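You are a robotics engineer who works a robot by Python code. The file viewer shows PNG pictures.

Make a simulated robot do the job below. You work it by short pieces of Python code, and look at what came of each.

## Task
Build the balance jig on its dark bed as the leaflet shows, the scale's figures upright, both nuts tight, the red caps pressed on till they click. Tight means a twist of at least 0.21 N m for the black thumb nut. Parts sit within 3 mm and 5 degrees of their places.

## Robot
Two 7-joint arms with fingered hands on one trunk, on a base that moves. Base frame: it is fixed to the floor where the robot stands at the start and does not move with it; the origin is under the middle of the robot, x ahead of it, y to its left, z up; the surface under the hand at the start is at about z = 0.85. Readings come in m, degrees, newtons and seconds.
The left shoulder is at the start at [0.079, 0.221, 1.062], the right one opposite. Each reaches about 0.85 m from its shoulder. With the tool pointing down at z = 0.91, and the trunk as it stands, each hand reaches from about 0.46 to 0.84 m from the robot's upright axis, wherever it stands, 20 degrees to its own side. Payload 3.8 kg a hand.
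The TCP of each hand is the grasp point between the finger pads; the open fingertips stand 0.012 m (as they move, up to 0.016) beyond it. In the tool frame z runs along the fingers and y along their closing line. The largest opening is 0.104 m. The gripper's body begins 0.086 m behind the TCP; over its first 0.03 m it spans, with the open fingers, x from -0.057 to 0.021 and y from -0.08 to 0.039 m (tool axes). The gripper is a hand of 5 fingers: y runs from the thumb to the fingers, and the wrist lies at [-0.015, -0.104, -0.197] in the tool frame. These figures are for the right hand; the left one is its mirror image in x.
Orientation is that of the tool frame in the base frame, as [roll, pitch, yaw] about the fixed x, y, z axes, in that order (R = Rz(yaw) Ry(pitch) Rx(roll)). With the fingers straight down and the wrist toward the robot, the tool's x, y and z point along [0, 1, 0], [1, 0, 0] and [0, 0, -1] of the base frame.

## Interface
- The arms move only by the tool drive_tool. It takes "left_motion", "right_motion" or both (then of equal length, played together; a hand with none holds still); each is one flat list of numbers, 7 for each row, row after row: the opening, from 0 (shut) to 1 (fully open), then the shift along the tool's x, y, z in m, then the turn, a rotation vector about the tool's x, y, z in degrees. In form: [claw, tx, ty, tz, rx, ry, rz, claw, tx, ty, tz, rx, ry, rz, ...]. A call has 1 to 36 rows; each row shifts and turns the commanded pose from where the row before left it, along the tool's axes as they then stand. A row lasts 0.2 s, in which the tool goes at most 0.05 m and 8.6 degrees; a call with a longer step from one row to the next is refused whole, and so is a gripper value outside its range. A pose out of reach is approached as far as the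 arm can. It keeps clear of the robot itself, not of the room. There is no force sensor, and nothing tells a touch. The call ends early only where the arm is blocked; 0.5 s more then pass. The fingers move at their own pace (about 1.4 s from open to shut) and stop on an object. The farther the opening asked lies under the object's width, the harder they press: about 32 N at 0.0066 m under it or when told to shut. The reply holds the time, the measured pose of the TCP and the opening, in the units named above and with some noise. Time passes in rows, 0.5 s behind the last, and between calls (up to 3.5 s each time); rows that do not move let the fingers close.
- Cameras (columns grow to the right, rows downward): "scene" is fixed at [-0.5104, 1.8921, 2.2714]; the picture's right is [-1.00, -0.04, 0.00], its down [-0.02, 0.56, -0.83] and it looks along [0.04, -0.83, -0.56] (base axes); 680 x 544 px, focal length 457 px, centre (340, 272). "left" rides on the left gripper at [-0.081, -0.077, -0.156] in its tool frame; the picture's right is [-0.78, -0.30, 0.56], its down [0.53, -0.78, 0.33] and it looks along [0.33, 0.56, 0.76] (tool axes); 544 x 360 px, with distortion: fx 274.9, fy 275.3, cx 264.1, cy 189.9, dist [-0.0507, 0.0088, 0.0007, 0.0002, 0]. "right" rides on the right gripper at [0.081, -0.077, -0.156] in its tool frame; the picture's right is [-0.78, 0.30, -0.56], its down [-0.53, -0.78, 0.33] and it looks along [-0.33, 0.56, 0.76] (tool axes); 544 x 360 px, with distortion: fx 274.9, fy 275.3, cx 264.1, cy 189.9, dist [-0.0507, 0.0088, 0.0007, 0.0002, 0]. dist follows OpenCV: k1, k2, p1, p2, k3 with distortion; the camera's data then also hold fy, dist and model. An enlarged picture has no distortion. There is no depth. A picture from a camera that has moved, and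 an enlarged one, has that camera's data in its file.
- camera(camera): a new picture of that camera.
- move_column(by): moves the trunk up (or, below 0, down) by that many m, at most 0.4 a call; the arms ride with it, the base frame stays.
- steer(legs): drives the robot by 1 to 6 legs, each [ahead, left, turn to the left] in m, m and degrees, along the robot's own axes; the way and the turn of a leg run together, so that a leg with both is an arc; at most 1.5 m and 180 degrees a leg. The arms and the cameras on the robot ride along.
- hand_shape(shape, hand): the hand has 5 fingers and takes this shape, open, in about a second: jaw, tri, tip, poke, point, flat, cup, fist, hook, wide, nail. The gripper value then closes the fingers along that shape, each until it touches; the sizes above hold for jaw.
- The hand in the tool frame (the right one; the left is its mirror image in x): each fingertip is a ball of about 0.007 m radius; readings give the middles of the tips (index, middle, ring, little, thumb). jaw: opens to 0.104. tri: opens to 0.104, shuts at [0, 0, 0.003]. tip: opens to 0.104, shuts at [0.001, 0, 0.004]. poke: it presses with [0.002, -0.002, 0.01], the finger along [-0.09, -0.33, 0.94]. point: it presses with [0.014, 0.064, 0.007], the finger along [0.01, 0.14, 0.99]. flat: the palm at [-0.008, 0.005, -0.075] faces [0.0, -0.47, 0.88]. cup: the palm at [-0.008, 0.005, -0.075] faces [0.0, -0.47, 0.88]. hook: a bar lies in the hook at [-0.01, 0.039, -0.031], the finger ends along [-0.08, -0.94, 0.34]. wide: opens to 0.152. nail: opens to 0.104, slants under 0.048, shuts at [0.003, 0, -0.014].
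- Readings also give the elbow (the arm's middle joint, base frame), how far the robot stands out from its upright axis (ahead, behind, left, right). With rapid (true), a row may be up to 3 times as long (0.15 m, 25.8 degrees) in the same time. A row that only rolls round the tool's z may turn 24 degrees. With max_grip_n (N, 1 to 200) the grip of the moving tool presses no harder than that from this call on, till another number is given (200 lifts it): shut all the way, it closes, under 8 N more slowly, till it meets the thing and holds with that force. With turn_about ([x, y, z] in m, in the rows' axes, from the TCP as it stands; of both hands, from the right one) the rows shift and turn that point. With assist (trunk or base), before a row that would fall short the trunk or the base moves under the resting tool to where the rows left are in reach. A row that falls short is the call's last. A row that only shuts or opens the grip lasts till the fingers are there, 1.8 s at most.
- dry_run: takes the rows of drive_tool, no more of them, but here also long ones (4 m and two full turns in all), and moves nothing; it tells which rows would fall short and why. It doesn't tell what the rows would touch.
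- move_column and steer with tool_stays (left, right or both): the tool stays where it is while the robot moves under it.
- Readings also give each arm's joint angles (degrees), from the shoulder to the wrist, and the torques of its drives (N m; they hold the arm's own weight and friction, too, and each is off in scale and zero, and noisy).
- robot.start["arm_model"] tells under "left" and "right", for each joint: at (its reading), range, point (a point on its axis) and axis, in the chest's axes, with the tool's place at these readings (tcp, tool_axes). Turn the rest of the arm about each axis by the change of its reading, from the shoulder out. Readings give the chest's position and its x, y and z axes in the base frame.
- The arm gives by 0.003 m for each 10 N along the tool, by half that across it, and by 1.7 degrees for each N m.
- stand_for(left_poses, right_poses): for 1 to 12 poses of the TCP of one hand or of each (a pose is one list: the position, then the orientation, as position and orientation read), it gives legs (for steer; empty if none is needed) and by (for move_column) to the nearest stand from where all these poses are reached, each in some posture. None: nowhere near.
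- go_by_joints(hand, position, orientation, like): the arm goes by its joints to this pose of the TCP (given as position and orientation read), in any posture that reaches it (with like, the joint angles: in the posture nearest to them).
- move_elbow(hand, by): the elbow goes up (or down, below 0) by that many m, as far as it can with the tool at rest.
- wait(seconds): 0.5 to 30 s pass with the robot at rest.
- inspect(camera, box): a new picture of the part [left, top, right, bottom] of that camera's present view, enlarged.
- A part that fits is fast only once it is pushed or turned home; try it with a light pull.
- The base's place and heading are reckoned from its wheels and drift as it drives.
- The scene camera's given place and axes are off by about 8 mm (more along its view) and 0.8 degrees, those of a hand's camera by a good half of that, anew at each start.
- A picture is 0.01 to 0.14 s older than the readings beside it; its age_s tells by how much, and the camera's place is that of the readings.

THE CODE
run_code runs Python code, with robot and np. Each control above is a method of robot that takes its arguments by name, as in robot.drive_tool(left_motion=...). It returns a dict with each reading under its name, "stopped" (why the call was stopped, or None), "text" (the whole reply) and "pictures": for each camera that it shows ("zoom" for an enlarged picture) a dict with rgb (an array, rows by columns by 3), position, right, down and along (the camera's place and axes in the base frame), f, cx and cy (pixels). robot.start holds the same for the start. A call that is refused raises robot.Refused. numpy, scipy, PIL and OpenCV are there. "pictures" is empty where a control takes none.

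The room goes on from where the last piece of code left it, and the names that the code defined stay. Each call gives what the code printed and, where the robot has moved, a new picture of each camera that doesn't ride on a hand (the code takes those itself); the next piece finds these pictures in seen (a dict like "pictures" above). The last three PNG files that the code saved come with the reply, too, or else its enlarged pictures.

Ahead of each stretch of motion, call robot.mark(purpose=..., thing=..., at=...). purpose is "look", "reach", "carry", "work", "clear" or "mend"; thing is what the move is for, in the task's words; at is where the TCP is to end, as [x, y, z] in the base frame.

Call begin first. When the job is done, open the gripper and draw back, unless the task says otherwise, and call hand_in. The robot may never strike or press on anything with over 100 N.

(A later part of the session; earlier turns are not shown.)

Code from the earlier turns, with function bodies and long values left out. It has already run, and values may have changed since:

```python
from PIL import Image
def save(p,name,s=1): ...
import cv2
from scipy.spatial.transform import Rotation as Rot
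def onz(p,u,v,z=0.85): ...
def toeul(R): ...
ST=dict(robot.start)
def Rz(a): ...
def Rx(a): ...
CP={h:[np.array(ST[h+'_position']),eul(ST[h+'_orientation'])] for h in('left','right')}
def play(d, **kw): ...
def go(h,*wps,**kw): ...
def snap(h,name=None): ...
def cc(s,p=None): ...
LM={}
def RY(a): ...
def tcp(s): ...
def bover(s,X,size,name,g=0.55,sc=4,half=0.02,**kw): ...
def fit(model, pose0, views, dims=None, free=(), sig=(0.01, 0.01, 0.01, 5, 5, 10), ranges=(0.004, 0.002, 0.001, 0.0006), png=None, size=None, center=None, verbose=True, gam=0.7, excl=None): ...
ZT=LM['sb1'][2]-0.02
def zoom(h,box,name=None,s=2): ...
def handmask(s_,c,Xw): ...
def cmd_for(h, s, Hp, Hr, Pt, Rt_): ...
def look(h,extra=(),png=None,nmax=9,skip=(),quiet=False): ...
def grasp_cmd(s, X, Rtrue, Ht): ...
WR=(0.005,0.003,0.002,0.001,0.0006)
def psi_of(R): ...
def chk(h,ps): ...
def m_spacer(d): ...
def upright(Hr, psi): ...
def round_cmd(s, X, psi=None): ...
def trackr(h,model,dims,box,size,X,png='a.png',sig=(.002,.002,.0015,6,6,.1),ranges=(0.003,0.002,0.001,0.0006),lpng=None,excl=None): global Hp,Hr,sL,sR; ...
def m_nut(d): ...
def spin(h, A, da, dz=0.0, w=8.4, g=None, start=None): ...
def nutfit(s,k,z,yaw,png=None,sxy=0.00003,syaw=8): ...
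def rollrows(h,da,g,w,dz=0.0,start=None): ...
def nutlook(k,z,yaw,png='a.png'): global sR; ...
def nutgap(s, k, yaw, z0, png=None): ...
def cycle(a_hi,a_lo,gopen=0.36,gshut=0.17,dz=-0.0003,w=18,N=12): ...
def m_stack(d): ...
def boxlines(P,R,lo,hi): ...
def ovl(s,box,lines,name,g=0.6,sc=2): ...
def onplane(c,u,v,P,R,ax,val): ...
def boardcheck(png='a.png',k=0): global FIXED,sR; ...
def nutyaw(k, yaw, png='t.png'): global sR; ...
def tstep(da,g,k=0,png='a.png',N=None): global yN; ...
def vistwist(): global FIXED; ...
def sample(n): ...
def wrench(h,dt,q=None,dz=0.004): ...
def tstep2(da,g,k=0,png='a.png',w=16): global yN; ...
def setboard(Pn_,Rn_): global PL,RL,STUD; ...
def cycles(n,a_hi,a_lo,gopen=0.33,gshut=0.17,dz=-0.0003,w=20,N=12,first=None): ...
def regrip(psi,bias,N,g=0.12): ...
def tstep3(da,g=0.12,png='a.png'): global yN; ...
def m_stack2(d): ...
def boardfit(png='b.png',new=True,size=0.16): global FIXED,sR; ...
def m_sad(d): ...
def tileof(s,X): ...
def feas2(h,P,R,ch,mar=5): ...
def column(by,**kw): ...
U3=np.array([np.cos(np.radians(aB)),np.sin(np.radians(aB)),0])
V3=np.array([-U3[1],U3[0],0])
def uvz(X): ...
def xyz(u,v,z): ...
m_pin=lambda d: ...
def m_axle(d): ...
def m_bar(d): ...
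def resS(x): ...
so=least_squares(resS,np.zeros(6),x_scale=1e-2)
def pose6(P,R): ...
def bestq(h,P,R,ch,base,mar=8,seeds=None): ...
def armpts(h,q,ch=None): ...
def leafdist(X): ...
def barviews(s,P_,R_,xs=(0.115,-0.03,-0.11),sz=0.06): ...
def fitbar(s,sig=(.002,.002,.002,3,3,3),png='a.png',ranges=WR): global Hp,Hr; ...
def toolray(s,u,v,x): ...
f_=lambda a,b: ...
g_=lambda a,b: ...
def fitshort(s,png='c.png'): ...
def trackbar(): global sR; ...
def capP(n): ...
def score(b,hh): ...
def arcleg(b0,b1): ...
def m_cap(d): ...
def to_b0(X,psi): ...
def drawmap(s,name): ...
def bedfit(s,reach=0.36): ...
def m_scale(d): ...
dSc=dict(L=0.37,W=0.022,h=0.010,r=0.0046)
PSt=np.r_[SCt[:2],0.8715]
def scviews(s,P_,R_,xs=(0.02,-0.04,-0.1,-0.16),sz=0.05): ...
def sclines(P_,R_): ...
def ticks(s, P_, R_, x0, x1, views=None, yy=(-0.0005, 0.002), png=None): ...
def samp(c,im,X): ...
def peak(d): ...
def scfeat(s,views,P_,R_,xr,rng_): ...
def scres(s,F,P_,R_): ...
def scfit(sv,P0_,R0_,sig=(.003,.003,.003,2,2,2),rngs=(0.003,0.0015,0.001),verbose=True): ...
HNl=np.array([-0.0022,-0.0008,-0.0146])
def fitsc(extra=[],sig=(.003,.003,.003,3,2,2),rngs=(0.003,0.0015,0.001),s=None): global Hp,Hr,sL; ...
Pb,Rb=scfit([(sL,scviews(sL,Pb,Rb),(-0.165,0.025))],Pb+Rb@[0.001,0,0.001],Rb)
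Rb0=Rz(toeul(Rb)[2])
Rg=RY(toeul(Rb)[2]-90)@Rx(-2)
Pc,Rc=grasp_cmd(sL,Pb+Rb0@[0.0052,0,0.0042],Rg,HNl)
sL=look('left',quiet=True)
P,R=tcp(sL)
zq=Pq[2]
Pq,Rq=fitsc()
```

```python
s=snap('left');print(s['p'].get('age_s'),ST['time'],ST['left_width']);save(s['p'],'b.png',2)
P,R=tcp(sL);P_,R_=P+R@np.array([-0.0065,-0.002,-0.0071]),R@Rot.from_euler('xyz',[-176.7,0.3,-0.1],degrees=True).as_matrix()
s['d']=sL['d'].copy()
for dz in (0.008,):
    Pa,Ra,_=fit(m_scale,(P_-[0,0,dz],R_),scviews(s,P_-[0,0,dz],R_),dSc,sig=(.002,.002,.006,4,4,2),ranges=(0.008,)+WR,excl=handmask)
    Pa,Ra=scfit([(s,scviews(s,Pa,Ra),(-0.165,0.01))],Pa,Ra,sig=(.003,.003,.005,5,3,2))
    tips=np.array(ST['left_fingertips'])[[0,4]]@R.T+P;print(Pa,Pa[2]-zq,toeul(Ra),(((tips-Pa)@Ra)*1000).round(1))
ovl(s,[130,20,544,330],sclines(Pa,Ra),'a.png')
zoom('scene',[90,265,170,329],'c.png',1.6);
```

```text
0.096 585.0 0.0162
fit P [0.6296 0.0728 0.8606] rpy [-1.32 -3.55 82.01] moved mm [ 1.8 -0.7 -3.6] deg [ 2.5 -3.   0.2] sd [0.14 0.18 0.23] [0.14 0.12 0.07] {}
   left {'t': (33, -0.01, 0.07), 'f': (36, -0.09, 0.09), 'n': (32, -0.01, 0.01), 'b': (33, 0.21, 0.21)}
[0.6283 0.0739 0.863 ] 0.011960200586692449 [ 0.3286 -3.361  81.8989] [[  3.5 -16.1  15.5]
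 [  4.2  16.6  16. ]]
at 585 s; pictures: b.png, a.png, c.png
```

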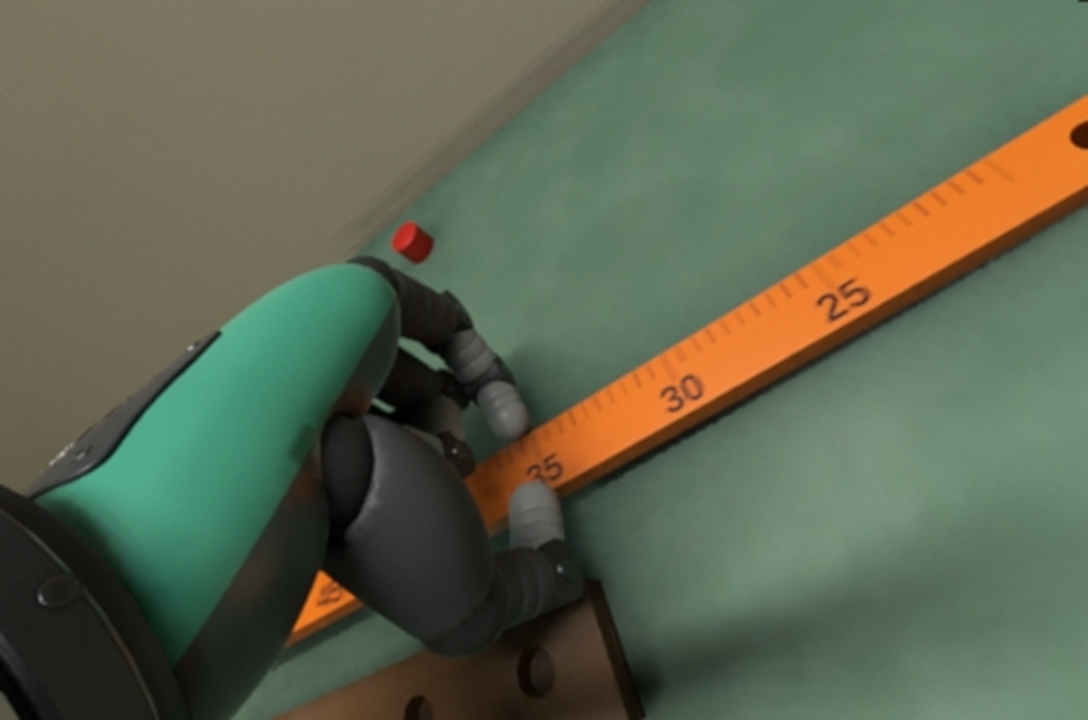

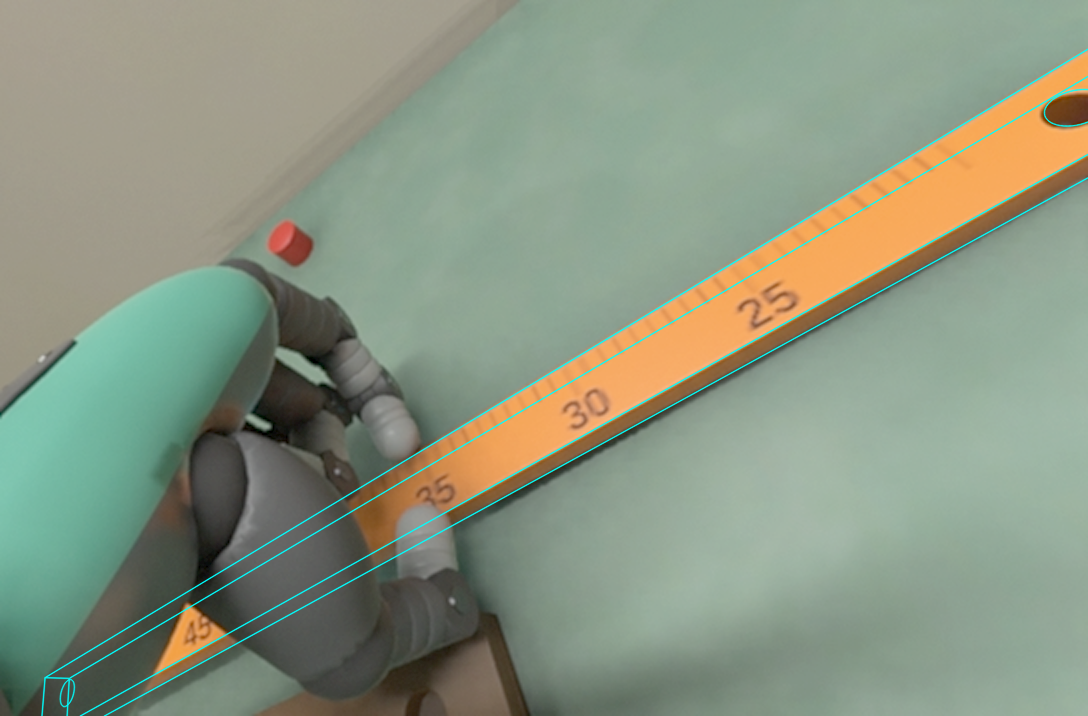

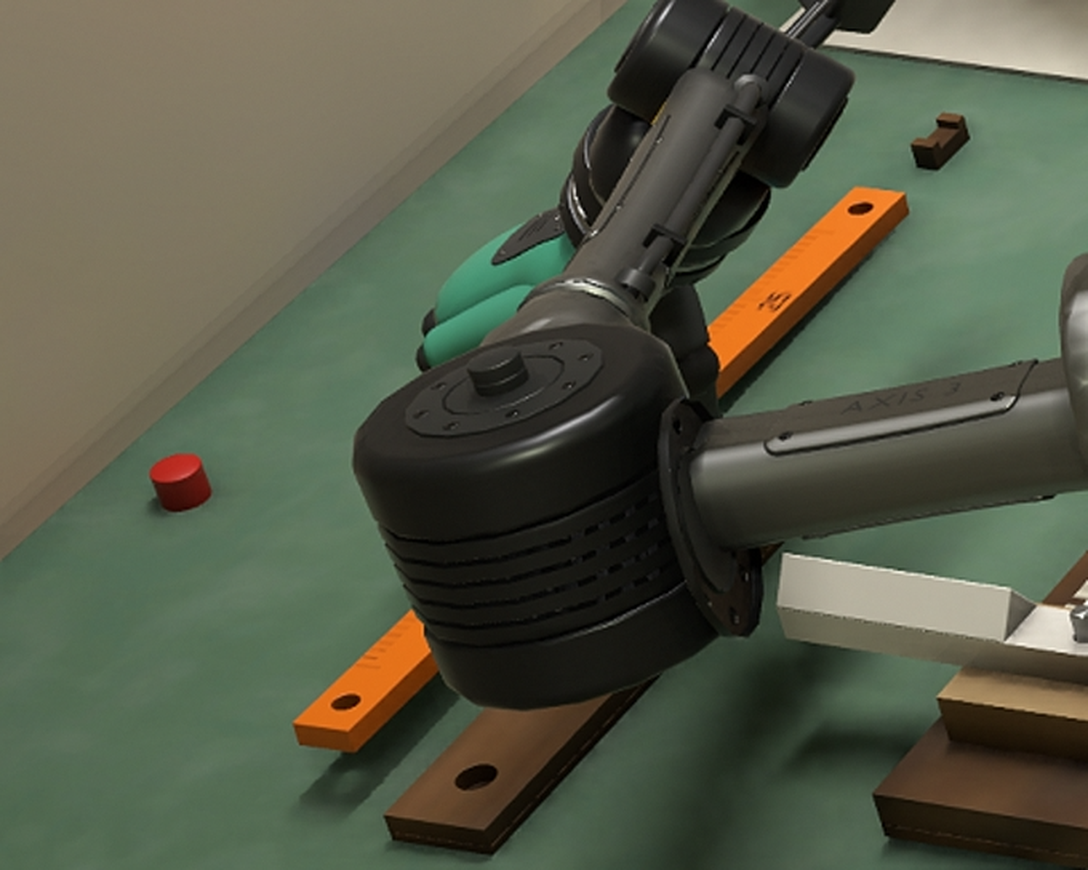

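```python
c=cc(s,zoom('left',[230,250,340,360],'b.png',2))
robot.mark(purpose='mend',thing='orange scale',at=list(CP['left'][0]-[0,0,0.024]))
go('left',dict(d=[0,0,-0.0125],n=2,ease=False),dict(g=0.30,jump=True,n=1),dict(d=[0,0,-0.0115],n=2,ease=False))
sL=look('left',quiet=True);P,R=tcp(sL);Pb=Pa.copy();Pb[2]=zq;Rb=Rz(toeul(Ra)[2]);Hp,Hr=R.T@(Pb-P),R.T@Rb
Pq,Rq=fitsc(s=sL,rngs=(0.004,0.002,0.001));print(uvz(Pq))
save(sL['p'],'c.png',2)
```

```text
left t 587.3 P [0.6313 0.0724 0.8517] o [178.8, 0.1, 81.4] err mm [-1.2 -2.1 12. ] deg [-0.1  0.7 -0.2] w 0.0337 q [88.0, 39.0, -93.0, 93.0, 44.0, -70.0, 80.0]
   left {'t': (31, 0.04, 0.09), 'f': (34, 0.14, 0.14), 'n': (33, 0.0, 0.01), 'b': (33, -0.16, 0.16)}
in hand [-4.7 -0.5  0.7] [-179.16    0.07   -0.55] world [0.6287 0.0722 0.8512] [-0.29 -0.03 82.13] tips on scale [[2.9, -23.3, 15.6], [3.7, 25.1, 15.8]]
[0.6049 0.1862 0.8512]
at 587 s; pictures: scene, b.png, a.png, c.png
```

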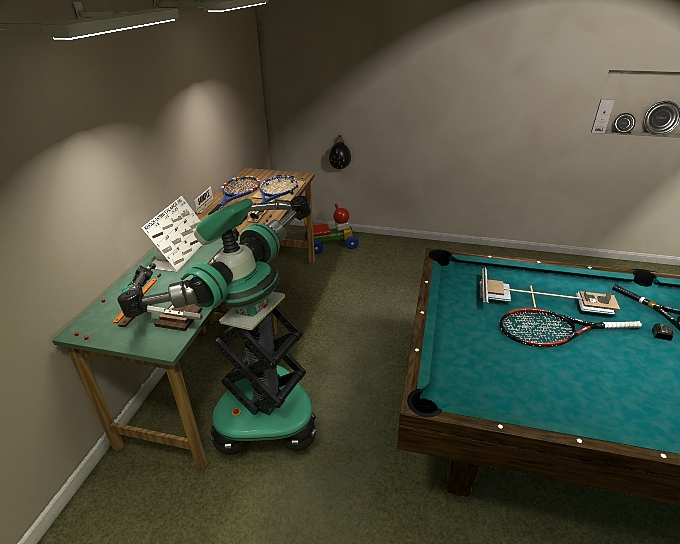

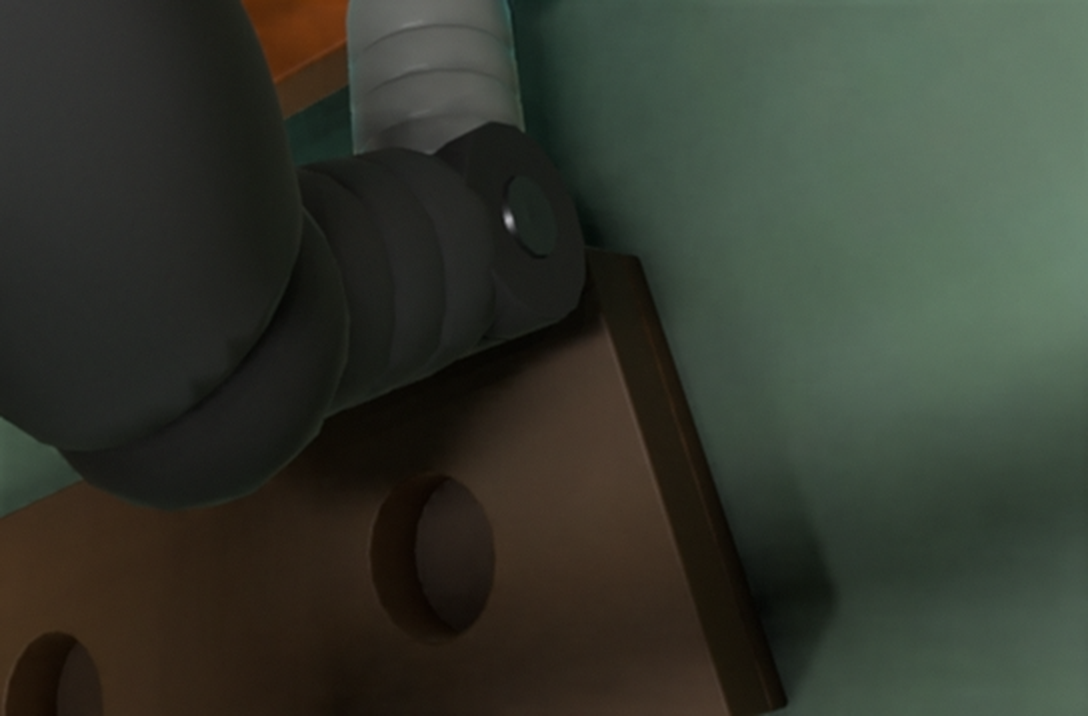

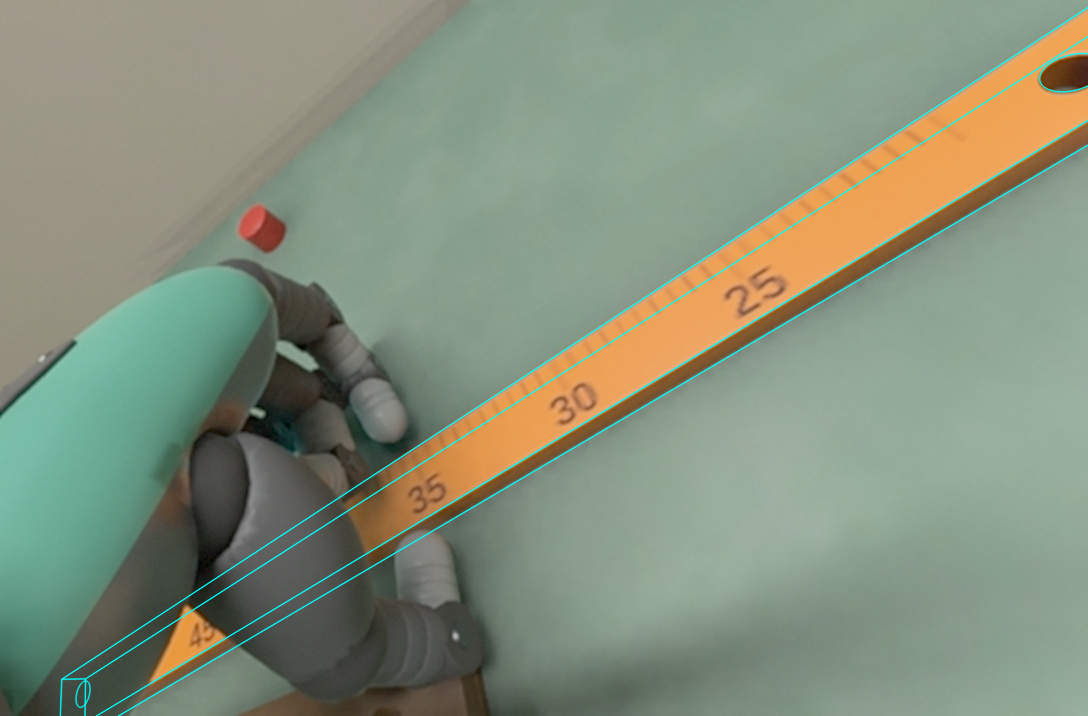

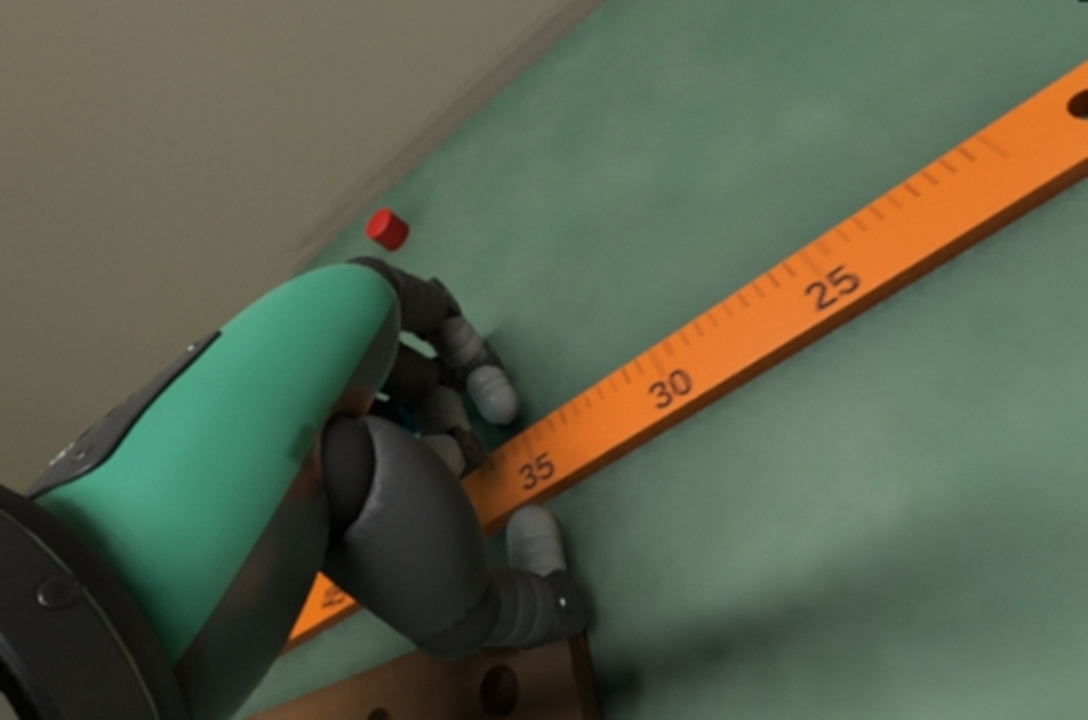

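```python
for nm,uv in (('far foot',(638,258)),('near foot',(786,708))): print(nm,uvz(onz(c,(uv[0]+.5)/2-.5,(uv[1]+.5)/2-.5,0.8512)))
for zt in (0.010,0.011,0.012):
    print(zt,'top end edge',uvz(onz(c,604/2,322/2,0.8512+zt)),uvz(onz(c,728/2,712/2,0.8512+zt)),'far top edge',uvz(onz(c,40/2,498/2,0.8512+zt)),'hole',uvz(onz(c,432/2,558/2,0.8512+zt)))
sS=snap('scene');sS['d']=so.x.copy();t=zoom('scene',[100,285,160,333],'c.png',1.6)
print(ST['left_joint torques'])
```

```text
far foot [0.5673 0.1901 0.8512]
near foot [0.5276 0.1898 0.8512]
0.01 top end edge [0.5607 0.1908 0.8612] [0.5284 0.1903 0.8612] far top edge [0.5672 0.2647 0.8612] hole [0.5473 0.2156 0.8612]
0.011 top end edge [0.5604 0.1903 0.8622] [0.5283 0.1898 0.8622] far top edge [0.5669 0.2637 0.8622] hole [0.5471 0.215  0.8622]
0.012 top end edge [0.5602 0.1898 0.8632] [0.5283 0.1893 0.8632] far top edge [0.5667 0.2627 0.8632] hole [0.547  0.2143 0.8632]
[6.51, 0.22, 0.76, -0.66, 0.14, -0.21, -0.12]
at 587 s; pictures: c.png
```

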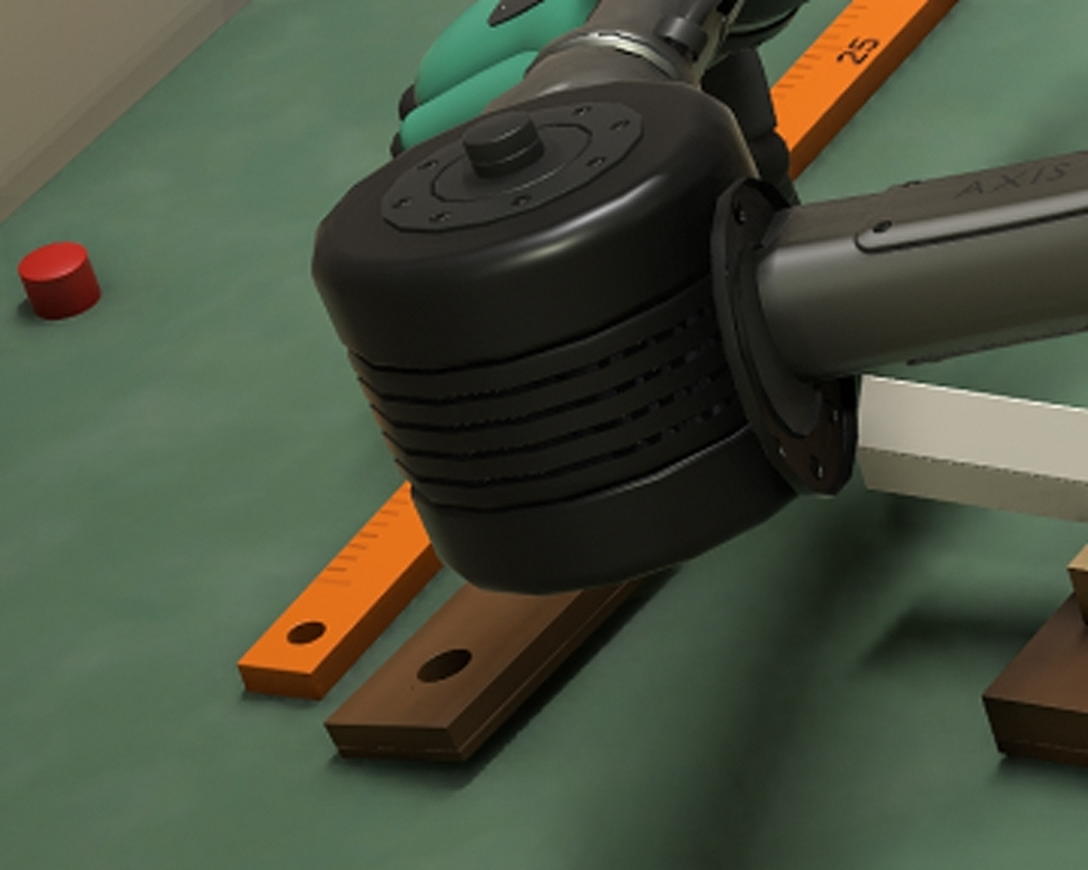

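```python
Rb0=Rz(toeul(Rq)[2]);ex=Rb0[:,0]
t0=np.array(ST['left_joint torques'])
go('left',dict(d=[0,0,0.0145],n=1),dict(d=-0.0135*ex,n=1),dict(d=[0,0,-0.0135],n=2,ease=False))
sL=look('left',quiet=True);P,R=tcp(sL);Hp,Hr=R.T@(Pq-P),R.T@Rq
Pq,Rq=fitsc(s=sL,rngs=(0.002,0.0015,0.001));print(uvz(Pq))
x_,d_=ticks(sL,Pq,Rq,-0.16,0.025,scviews(sL,Pq,Rq),yy=(-0.004,-0.0025));print((x_*1000).round(1))
save(sL['p'],'c.png',2)
```

```text
left t 588.8 P [0.631  0.0605 0.8416] o [178.2, -0.1, 81.4] err mm [ 0.4 -0.6  0.9] deg [ 0.1  0.  -0.2] w 0.0318 q [88.0, 37.0, -94.0, 91.0, 42.0, -70.0, 82.0]
   left {'t': (31, 0.03, 0.07), 'f': (33, 0.13, 0.14), 'n': (34, 0.01, 0.02), 'b': (34, -0.15, 0.15)}
in hand [ 6.9 -2.  -7.7] [-178.47    0.01   -0.56] world [0.6293 0.0724 0.851 ] [-0.35 -0.2  82.17] tips on scale [[-8.8, -24.7, 7.5], [-9.2, 20.6, 7.6]]
[0.6054 0.1865 0.851 ]
[-150.2 -100.1  -49.9   -0. ]
at 589 s; pictures: scene, a.png, c.png
```

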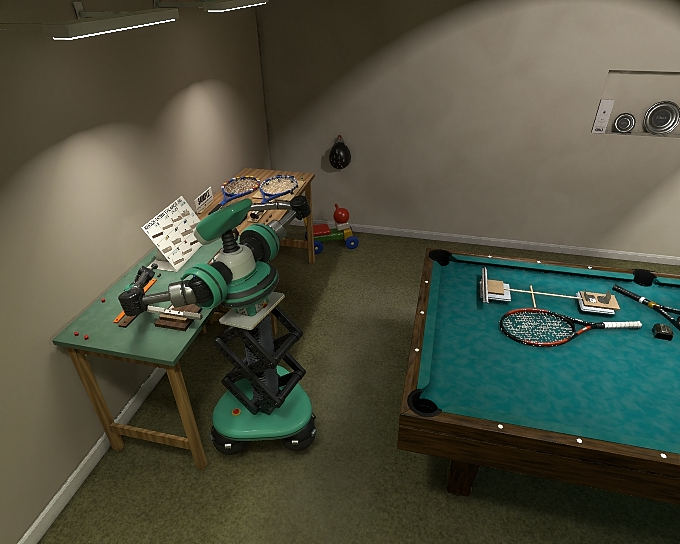

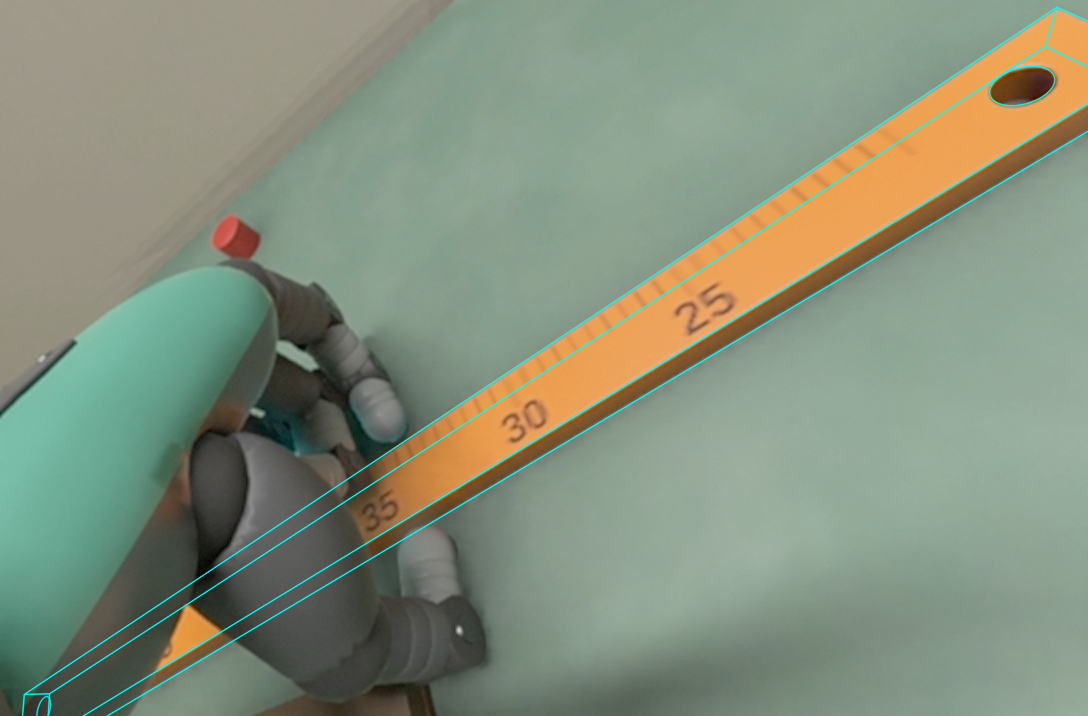

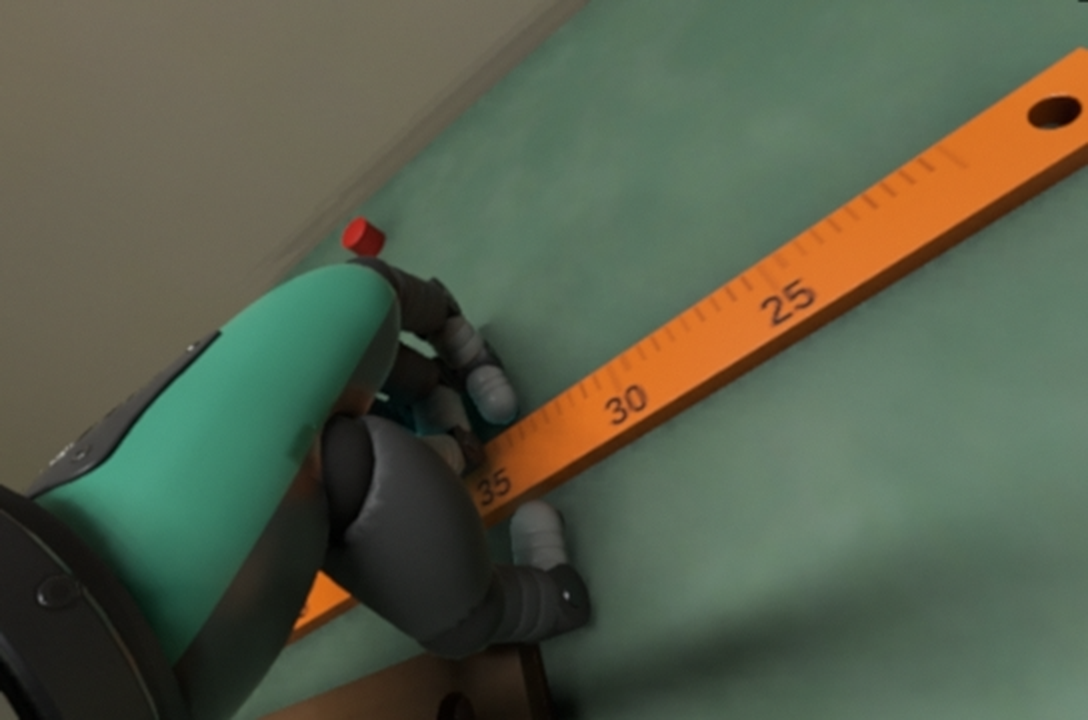

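```python
go('left',dict(d=[-0.0005,0,-0.002],g=0.0,jump=True,n=1),dict(n=1),max_grip_n=5)
sL=look('left',quiet=True);Pq,Rq=fitsc(s=sL,rngs=(0.002,0.0015,0.001))
Pt=xyz(0.584,0.166,Pq[2]);Rt_=Rz(79.6-toeul(Rq)[2])@Rq
Pc,Rc=cmd_for('left',sL,Hp,Hr,Pt,Rt_);Pc[2]+=0.0015
go('left',dict(P=Pc,R=Rc,n=4))
Pq,Rq=fitsc(rngs=(0.002,0.0015,0.001));print(uvz(Pq))
zoom('scene',[100,285,160,333],'c.png',1.6);
```

```text
left t 589.7 P [0.6309 0.0607 0.8416] o [178.1, -0.1, 81.5] err mm [ 0.8 -0.4  2.9] deg [ 0.  -0.1 -0.1] w 0.019 q [88.0, 37.0, -94.0, 92.0, 42.0, -70.0, 82.0]
   left {'t': (31, 0.03, 0.08), 'f': (33, 0.14, 0.14), 'n': (34, 0.02, 0.02), 'b': (31, -0.17, 0.17)}
in hand [ 6.8 -2.8 -7.9] [-178.12   -0.     -0.22] world [0.6282 0.0725 0.8508] [-0.1  -0.16 81.89] tips on scale [[-9.7, -16.8, 6.4], [-8.7, 16.7, 8.1]]
left t 591.0 P [0.609  0.0451 0.8425] o [177.9, 0.2, 79.4] err mm [2.8 0.4 2.3] deg [-0.3 -0.2  0.1] w 0.0185 q [87.0, 36.0, -94.0, 95.0, 41.0, -72.0, 83.0]
   left {'t': (31, -0.05, 0.12), 'f': (34, -0.63, 0.63), 'n': (29, 0.28, 0.28), 'b': (31, 0.02, 0.03)}
in hand [ 6.6  1.9 -5.3] [158.77  -0.37  -0.8 ] world [0.6117 0.0516 0.8478] [-23.33   0.56  80.19] tips on scale [[-10.0, -16.0, 3.0], [-9.5, 13.6, 16.5]]
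[0.5919 0.1628 0.8478]
at 591 s; pictures: scene, a.png, c.png
```

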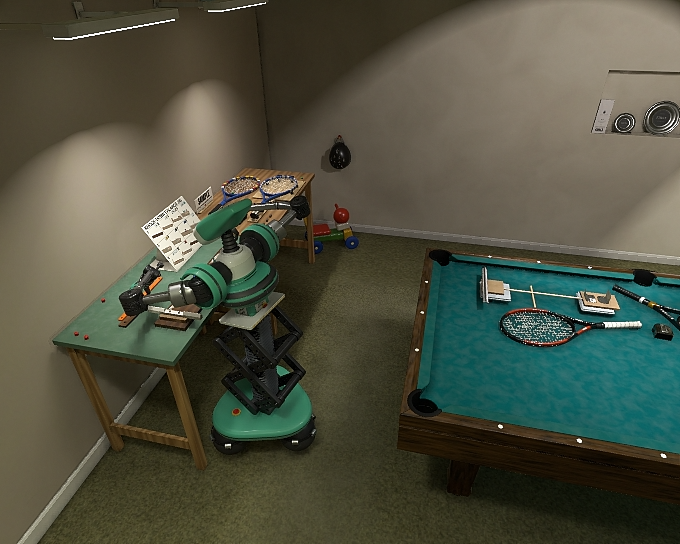

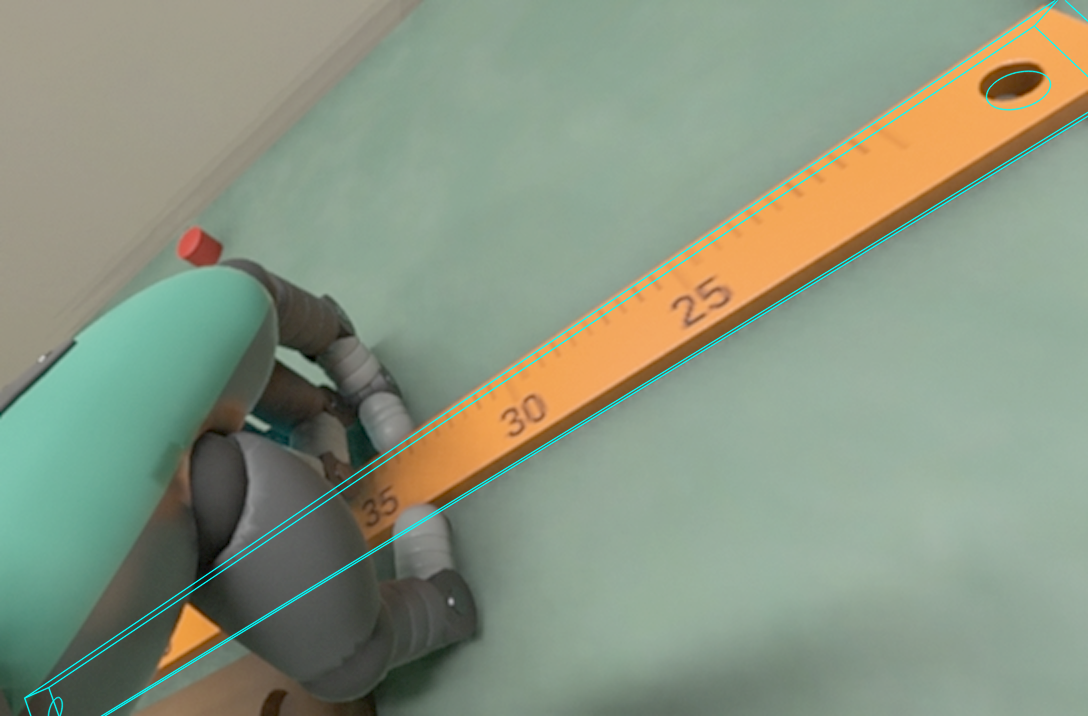

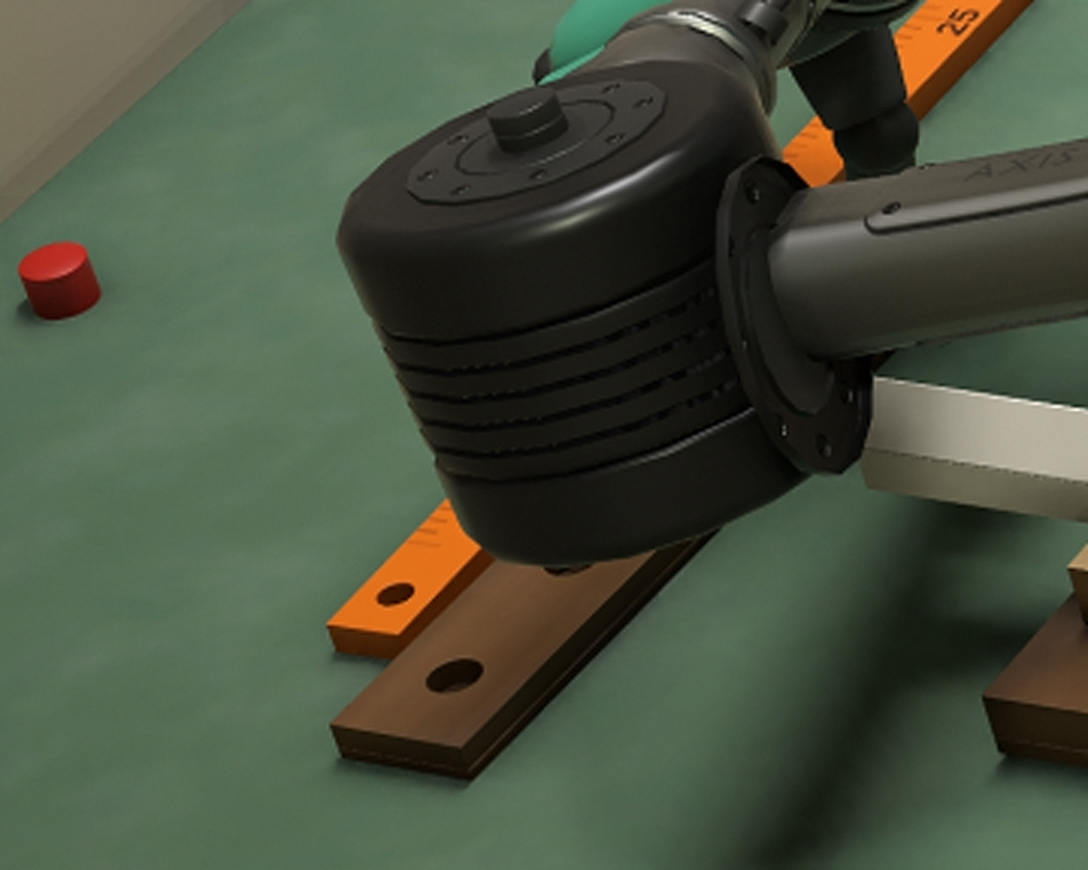

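```python
P,R=tcp(sL);P_=P+R@np.array([0.0068,-0.0015,-0.0079]);R_=Rz(79.9)
Pa,Ra,_=fit(m_scale,(P_,R_),scviews(sL,P_,R_),dSc,sig=(.002,.002,.0005,.3,.2,1),ranges=(0.003,0.002,0.001,0.0006),excl=handmask)
Hp,Hr=R.T@(Pa-P),R.T@Ra
Pq,Rq=fitsc(s=sL,rngs=(0.0012,0.001),sig=(.002,.002,.002,1,1,1));print(uvz(Pq))
tz=zoom('left',[170,270,330,360]);cz=cc(sL,tz);Image.fromarray((255*(cv2.resize(tz['rgb'],None,fx=2,fy=2,interpolation=cv2.INTER_CUBIC)/255.)**0.55).astype(np.uint8)).save('b.png')
cS=cc(sS,t);g2=lambda a,b:((a+.5)/1.6-.5,(b+.5)/1.6-.5)
o_=LM['c2']-onz(cS,*g2(58,260),ZT+0.014)
print('rack top corners before',[uvz(onz(cS,*g2(*p),ZT+0.011)+o_).round(4) for p in((325,723),(449,728))],'now',[uvz(onz(cS,*g2(*p),ZT+0.011)+o_).round(4) for p in((331,726),(463,748))],'scale end',[uvz(onz(cS,*g2(*p),ZT+0.01)+o_).round(4) for p in((327,624),(400,634))])
```

```text
fit P [0.6091 0.0509 0.8491] rpy [-0.21 -0.31 80.7 ] moved mm [ 0.9 -1.6 -1.2] deg [ 0.3 -0.3  0.8] sd [0.13 0.18 0.2 ] [0.1  0.1  0.06] {}
   left {'t': (19, 0.01, 0.15), 'f': (34, 0.09, 0.09), 'n': (33, 0.02, 0.02), 'b': (31, -0.08, 0.08)}
in hand [ 6.4  0.3 -5.8] [-178.51   -0.34   -0.8 ] world [0.61   0.0517 0.8483] [-0.61  0.54 80.19] tips on scale [[-9.8, -15.3, 8.5], [-9.3, 17.3, 9.5]]
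[0.5902 0.1626 0.8483]
rack top corners before [array([0.5719, 0.3895, 0.8608]), array([0.5388, 0.3839, 0.8608])] now [array([0.5696, 0.3902, 0.8608]), array([0.5303, 0.3902, 0.8608])] scale end [array([0.5977, 0.3527, 0.8598]), array([0.5761, 0.3519, 0.8598])]
at 591 s; pictures: a.png, b.png
```

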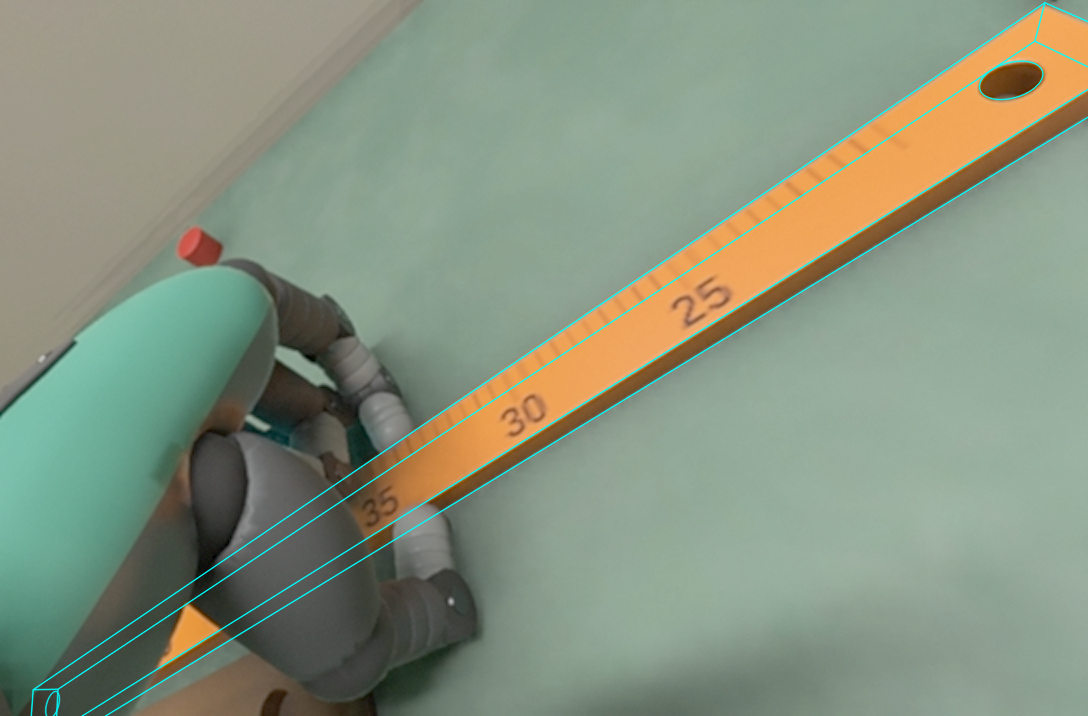

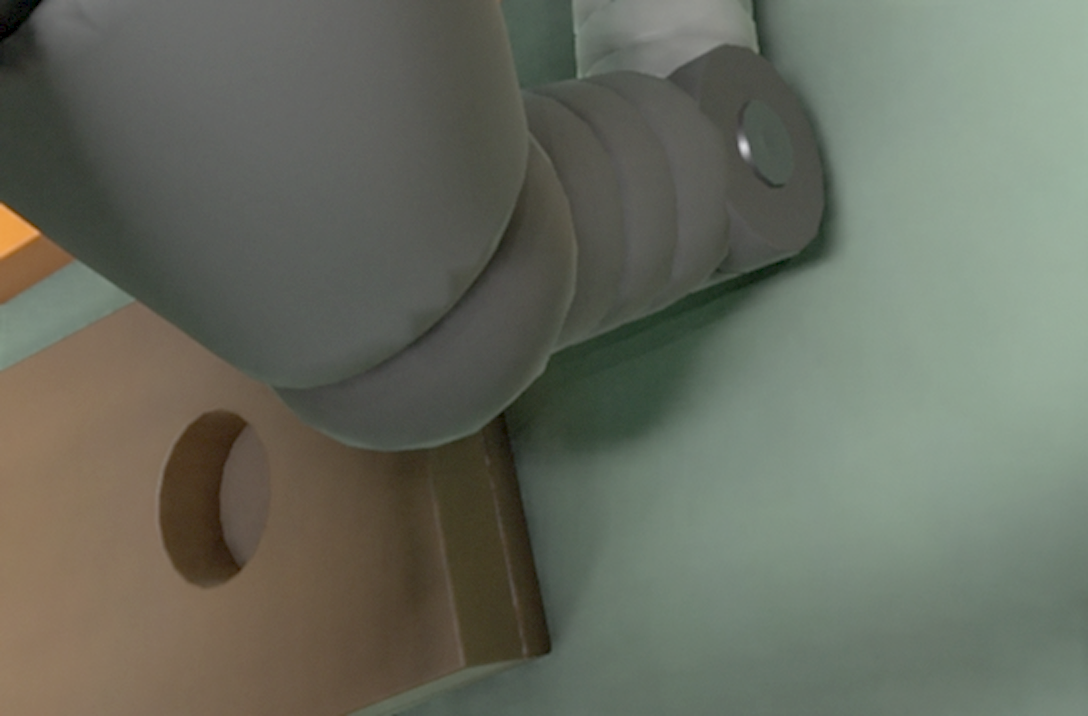

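```python
Pb=Pq.copy();Rb0=Rz(toeul(Rq)[2]);Rg=RY(toeul(Rq)[2]-90)@Rx(-0.3)
Pc,Rc=grasp_cmd(sL,Pb+Rb0@[0.004,0,0.0],Rg,HNl);Pc[2]=0.8385;print((Pc-CP['left'][0])*1000)
go('left',dict(d=[0,0,0.004],g=0.29,jump=True,n=1),dict(P=Pc+[0,0,0.0055],R=Rc,n=1),dict(P=Pc,n=1),dict(g=0.0,jump=True,n=2),max_grip_n=5)
sL=look('left',quiet=True);P,R=tcp(sL);Pb[2]=0.8505;Pb[:2]-=0.001*U3[:2]
Pa,Ra,_=fit(m_scale,(Pb,Rb0),scviews(sL,Pb,Rb0),dSc,sig=(.002,.002,.0005,.3,.2,1),ranges=(0.003,0.002,0.001,0.0006),excl=handmask)
Hp,Hr=R.T@(Pa-P),R.T@Ra
Pq,Rq=fitsc(s=sL,rngs=(0.0015,0.0012,0.001),sig=(.002,.002,.002,1,1,1));print(uvz(Pq))
x_,d_=ticks(sL,Pq,Rq,-0.16,0.025,scviews(sL,Pq,Rq),yy=(-0.004,-0.0025));print((x_*1000).round(1))
```

```text
[ 3.1725 12.2602 -1.6709]
left t 592.8 P [0.6108 0.0564 0.8431] o [179.8, 0.0, 80.1] err mm [ 1.4 -0.6  4.6] deg [-0.2 -0.1  0. ] w 0.0215 q [89.0, 37.0, -95.0, 94.0, 44.0, -71.0, 82.0]
fit P [0.6095 0.052  0.8491] rpy [-0.21 -0.39 79.82] moved mm [ 0.5  0.1 -1.4] deg [ 0.4 -0.3 -0.4] sd [0.24 1.18 0.19] [0.11 0.09 0.06] {}
   left {'t': (30, 0.03, 0.1), 'f': (34, 0.13, 0.13), 'n': (32, 0.01, 0.01), 'b': (32, -0.15, 0.15)}
in hand [-3.6 -0.6 -7.6] [179.96   0.08   0.42] world [0.6093 0.0535 0.8504] [-0.23 -0.12 79.65] tips on scale [[0.1, -18.2, 5.4], [1.2, 17.7, 7.7]]
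[0.5892 0.1643 0.8504]
[-145.2  -95.1  -45.     5.1]
at 593 s; pictures: scene, a.png
```

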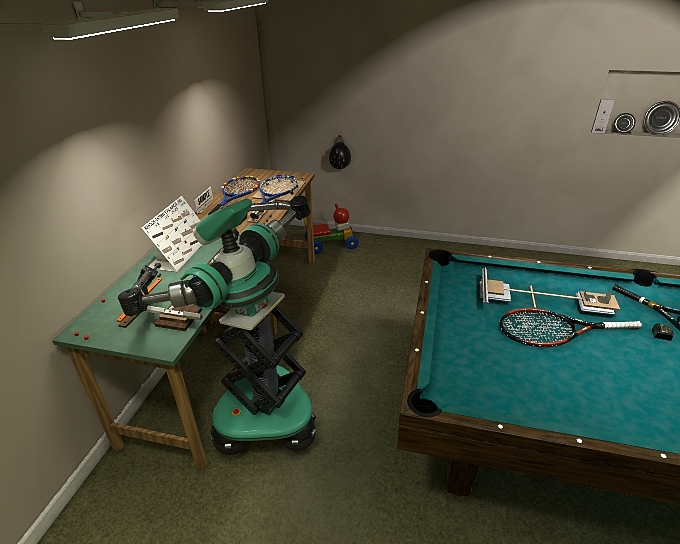

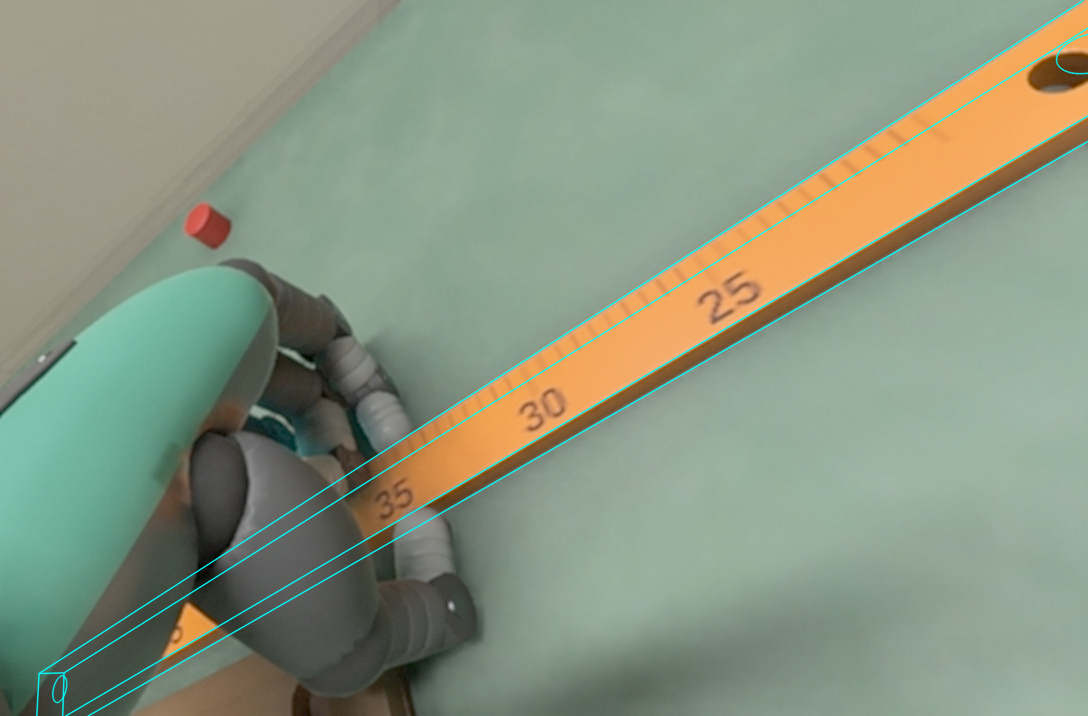

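```python
Hp=Hp+Hr@[0.005,0,0]
P0,R0=CP['left'];X0=P0+R0@HNl
def pp(du,dv,dz,pit,g=0.0):
    R_=Rot.from_rotvec(U3*np.radians(pit)).as_matrix()@R0;return (X0+du*U3+dv*V3+[0,0,dz]-R_@HNl,R_,g)
ps=[pp(0,0,0.0035,0),pp(0,0,0.004,0),pp(0,0,0.012,1),pp(-0.001,0,0.020,2),pp(-0.012,-0.001,0.023,2.6),pp(-0.027,-0.003,0.023,3),pp(-0.040,-0.004,0.020,3),pp(-0.041,-0.004,0.0135,3)]
play({'left':ps})
sL=look('left',quiet=True);P,R=tcp(sL);P_,R_=P+R@Hp,R@Hr
Pa,Ra,_=fit(m_scale,(P_,R_),scviews(sL,P_,R_),dSc,sig=(.002,.002,.003,2,2,1.5),ranges=(0.005,0.003,0.002,0.001,0.0006),excl=handmask)
Hp,Hr=R.T@(Pa-P),R.T@Ra
Pq,Rq=fitsc(s=sL,rngs=(0.002,0.0012,0.001),sig=(.002,.002,.002,1,1,1));print(uvz(Pq))
x_,d_=ticks(sL,Pq,Rq,-0.16,0.025,scviews(sL,Pq,Rq),yy=(-0.004,-0.0025));print((x_*1000).round(1))
zoom('scene',[100,270,180,334],'c.png',1.6);
```

```text
left t 594.8 P [0.5679 0.061  0.8535] o [180.0, -3.0, 80.1] err mm [-0.6 -0.3  1.4] deg [-0.2  0.1  0. ] w 0.0174 q [89.0, 38.0, -95.0, 103.0, 43.0, -80.0, 86.0]
fit P [0.5677 0.0614 0.8588] rpy [ 0.   -3.16 80.46] moved mm [ 0.1 -1.1 -2.6] deg [0.  0.  0.8] sd [0.14 0.15 0.24] [0.14 0.12 0.08] {}
   left {'t': (31, -0.01, 0.07), 'f': (34, -0.11, 0.12), 'n': (32, -0.01, 0.02), 'b': (32, 0.15, 0.15)}
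in hand [ 1.1 -1.8 -7.3] [-178.06   -0.23   -0.17] world [0.5664 0.0624 0.8612] [ 1.94 -2.85 80.29] tips on scale [[-4.3, -17.8, 7.5], [-2.8, 15.2, 6.8]]
[0.5453 0.1652 0.8612]
[-149.6 -100.   -50.1   -0.2]
at 595 s; pictures: scene, a.png, c.png
```

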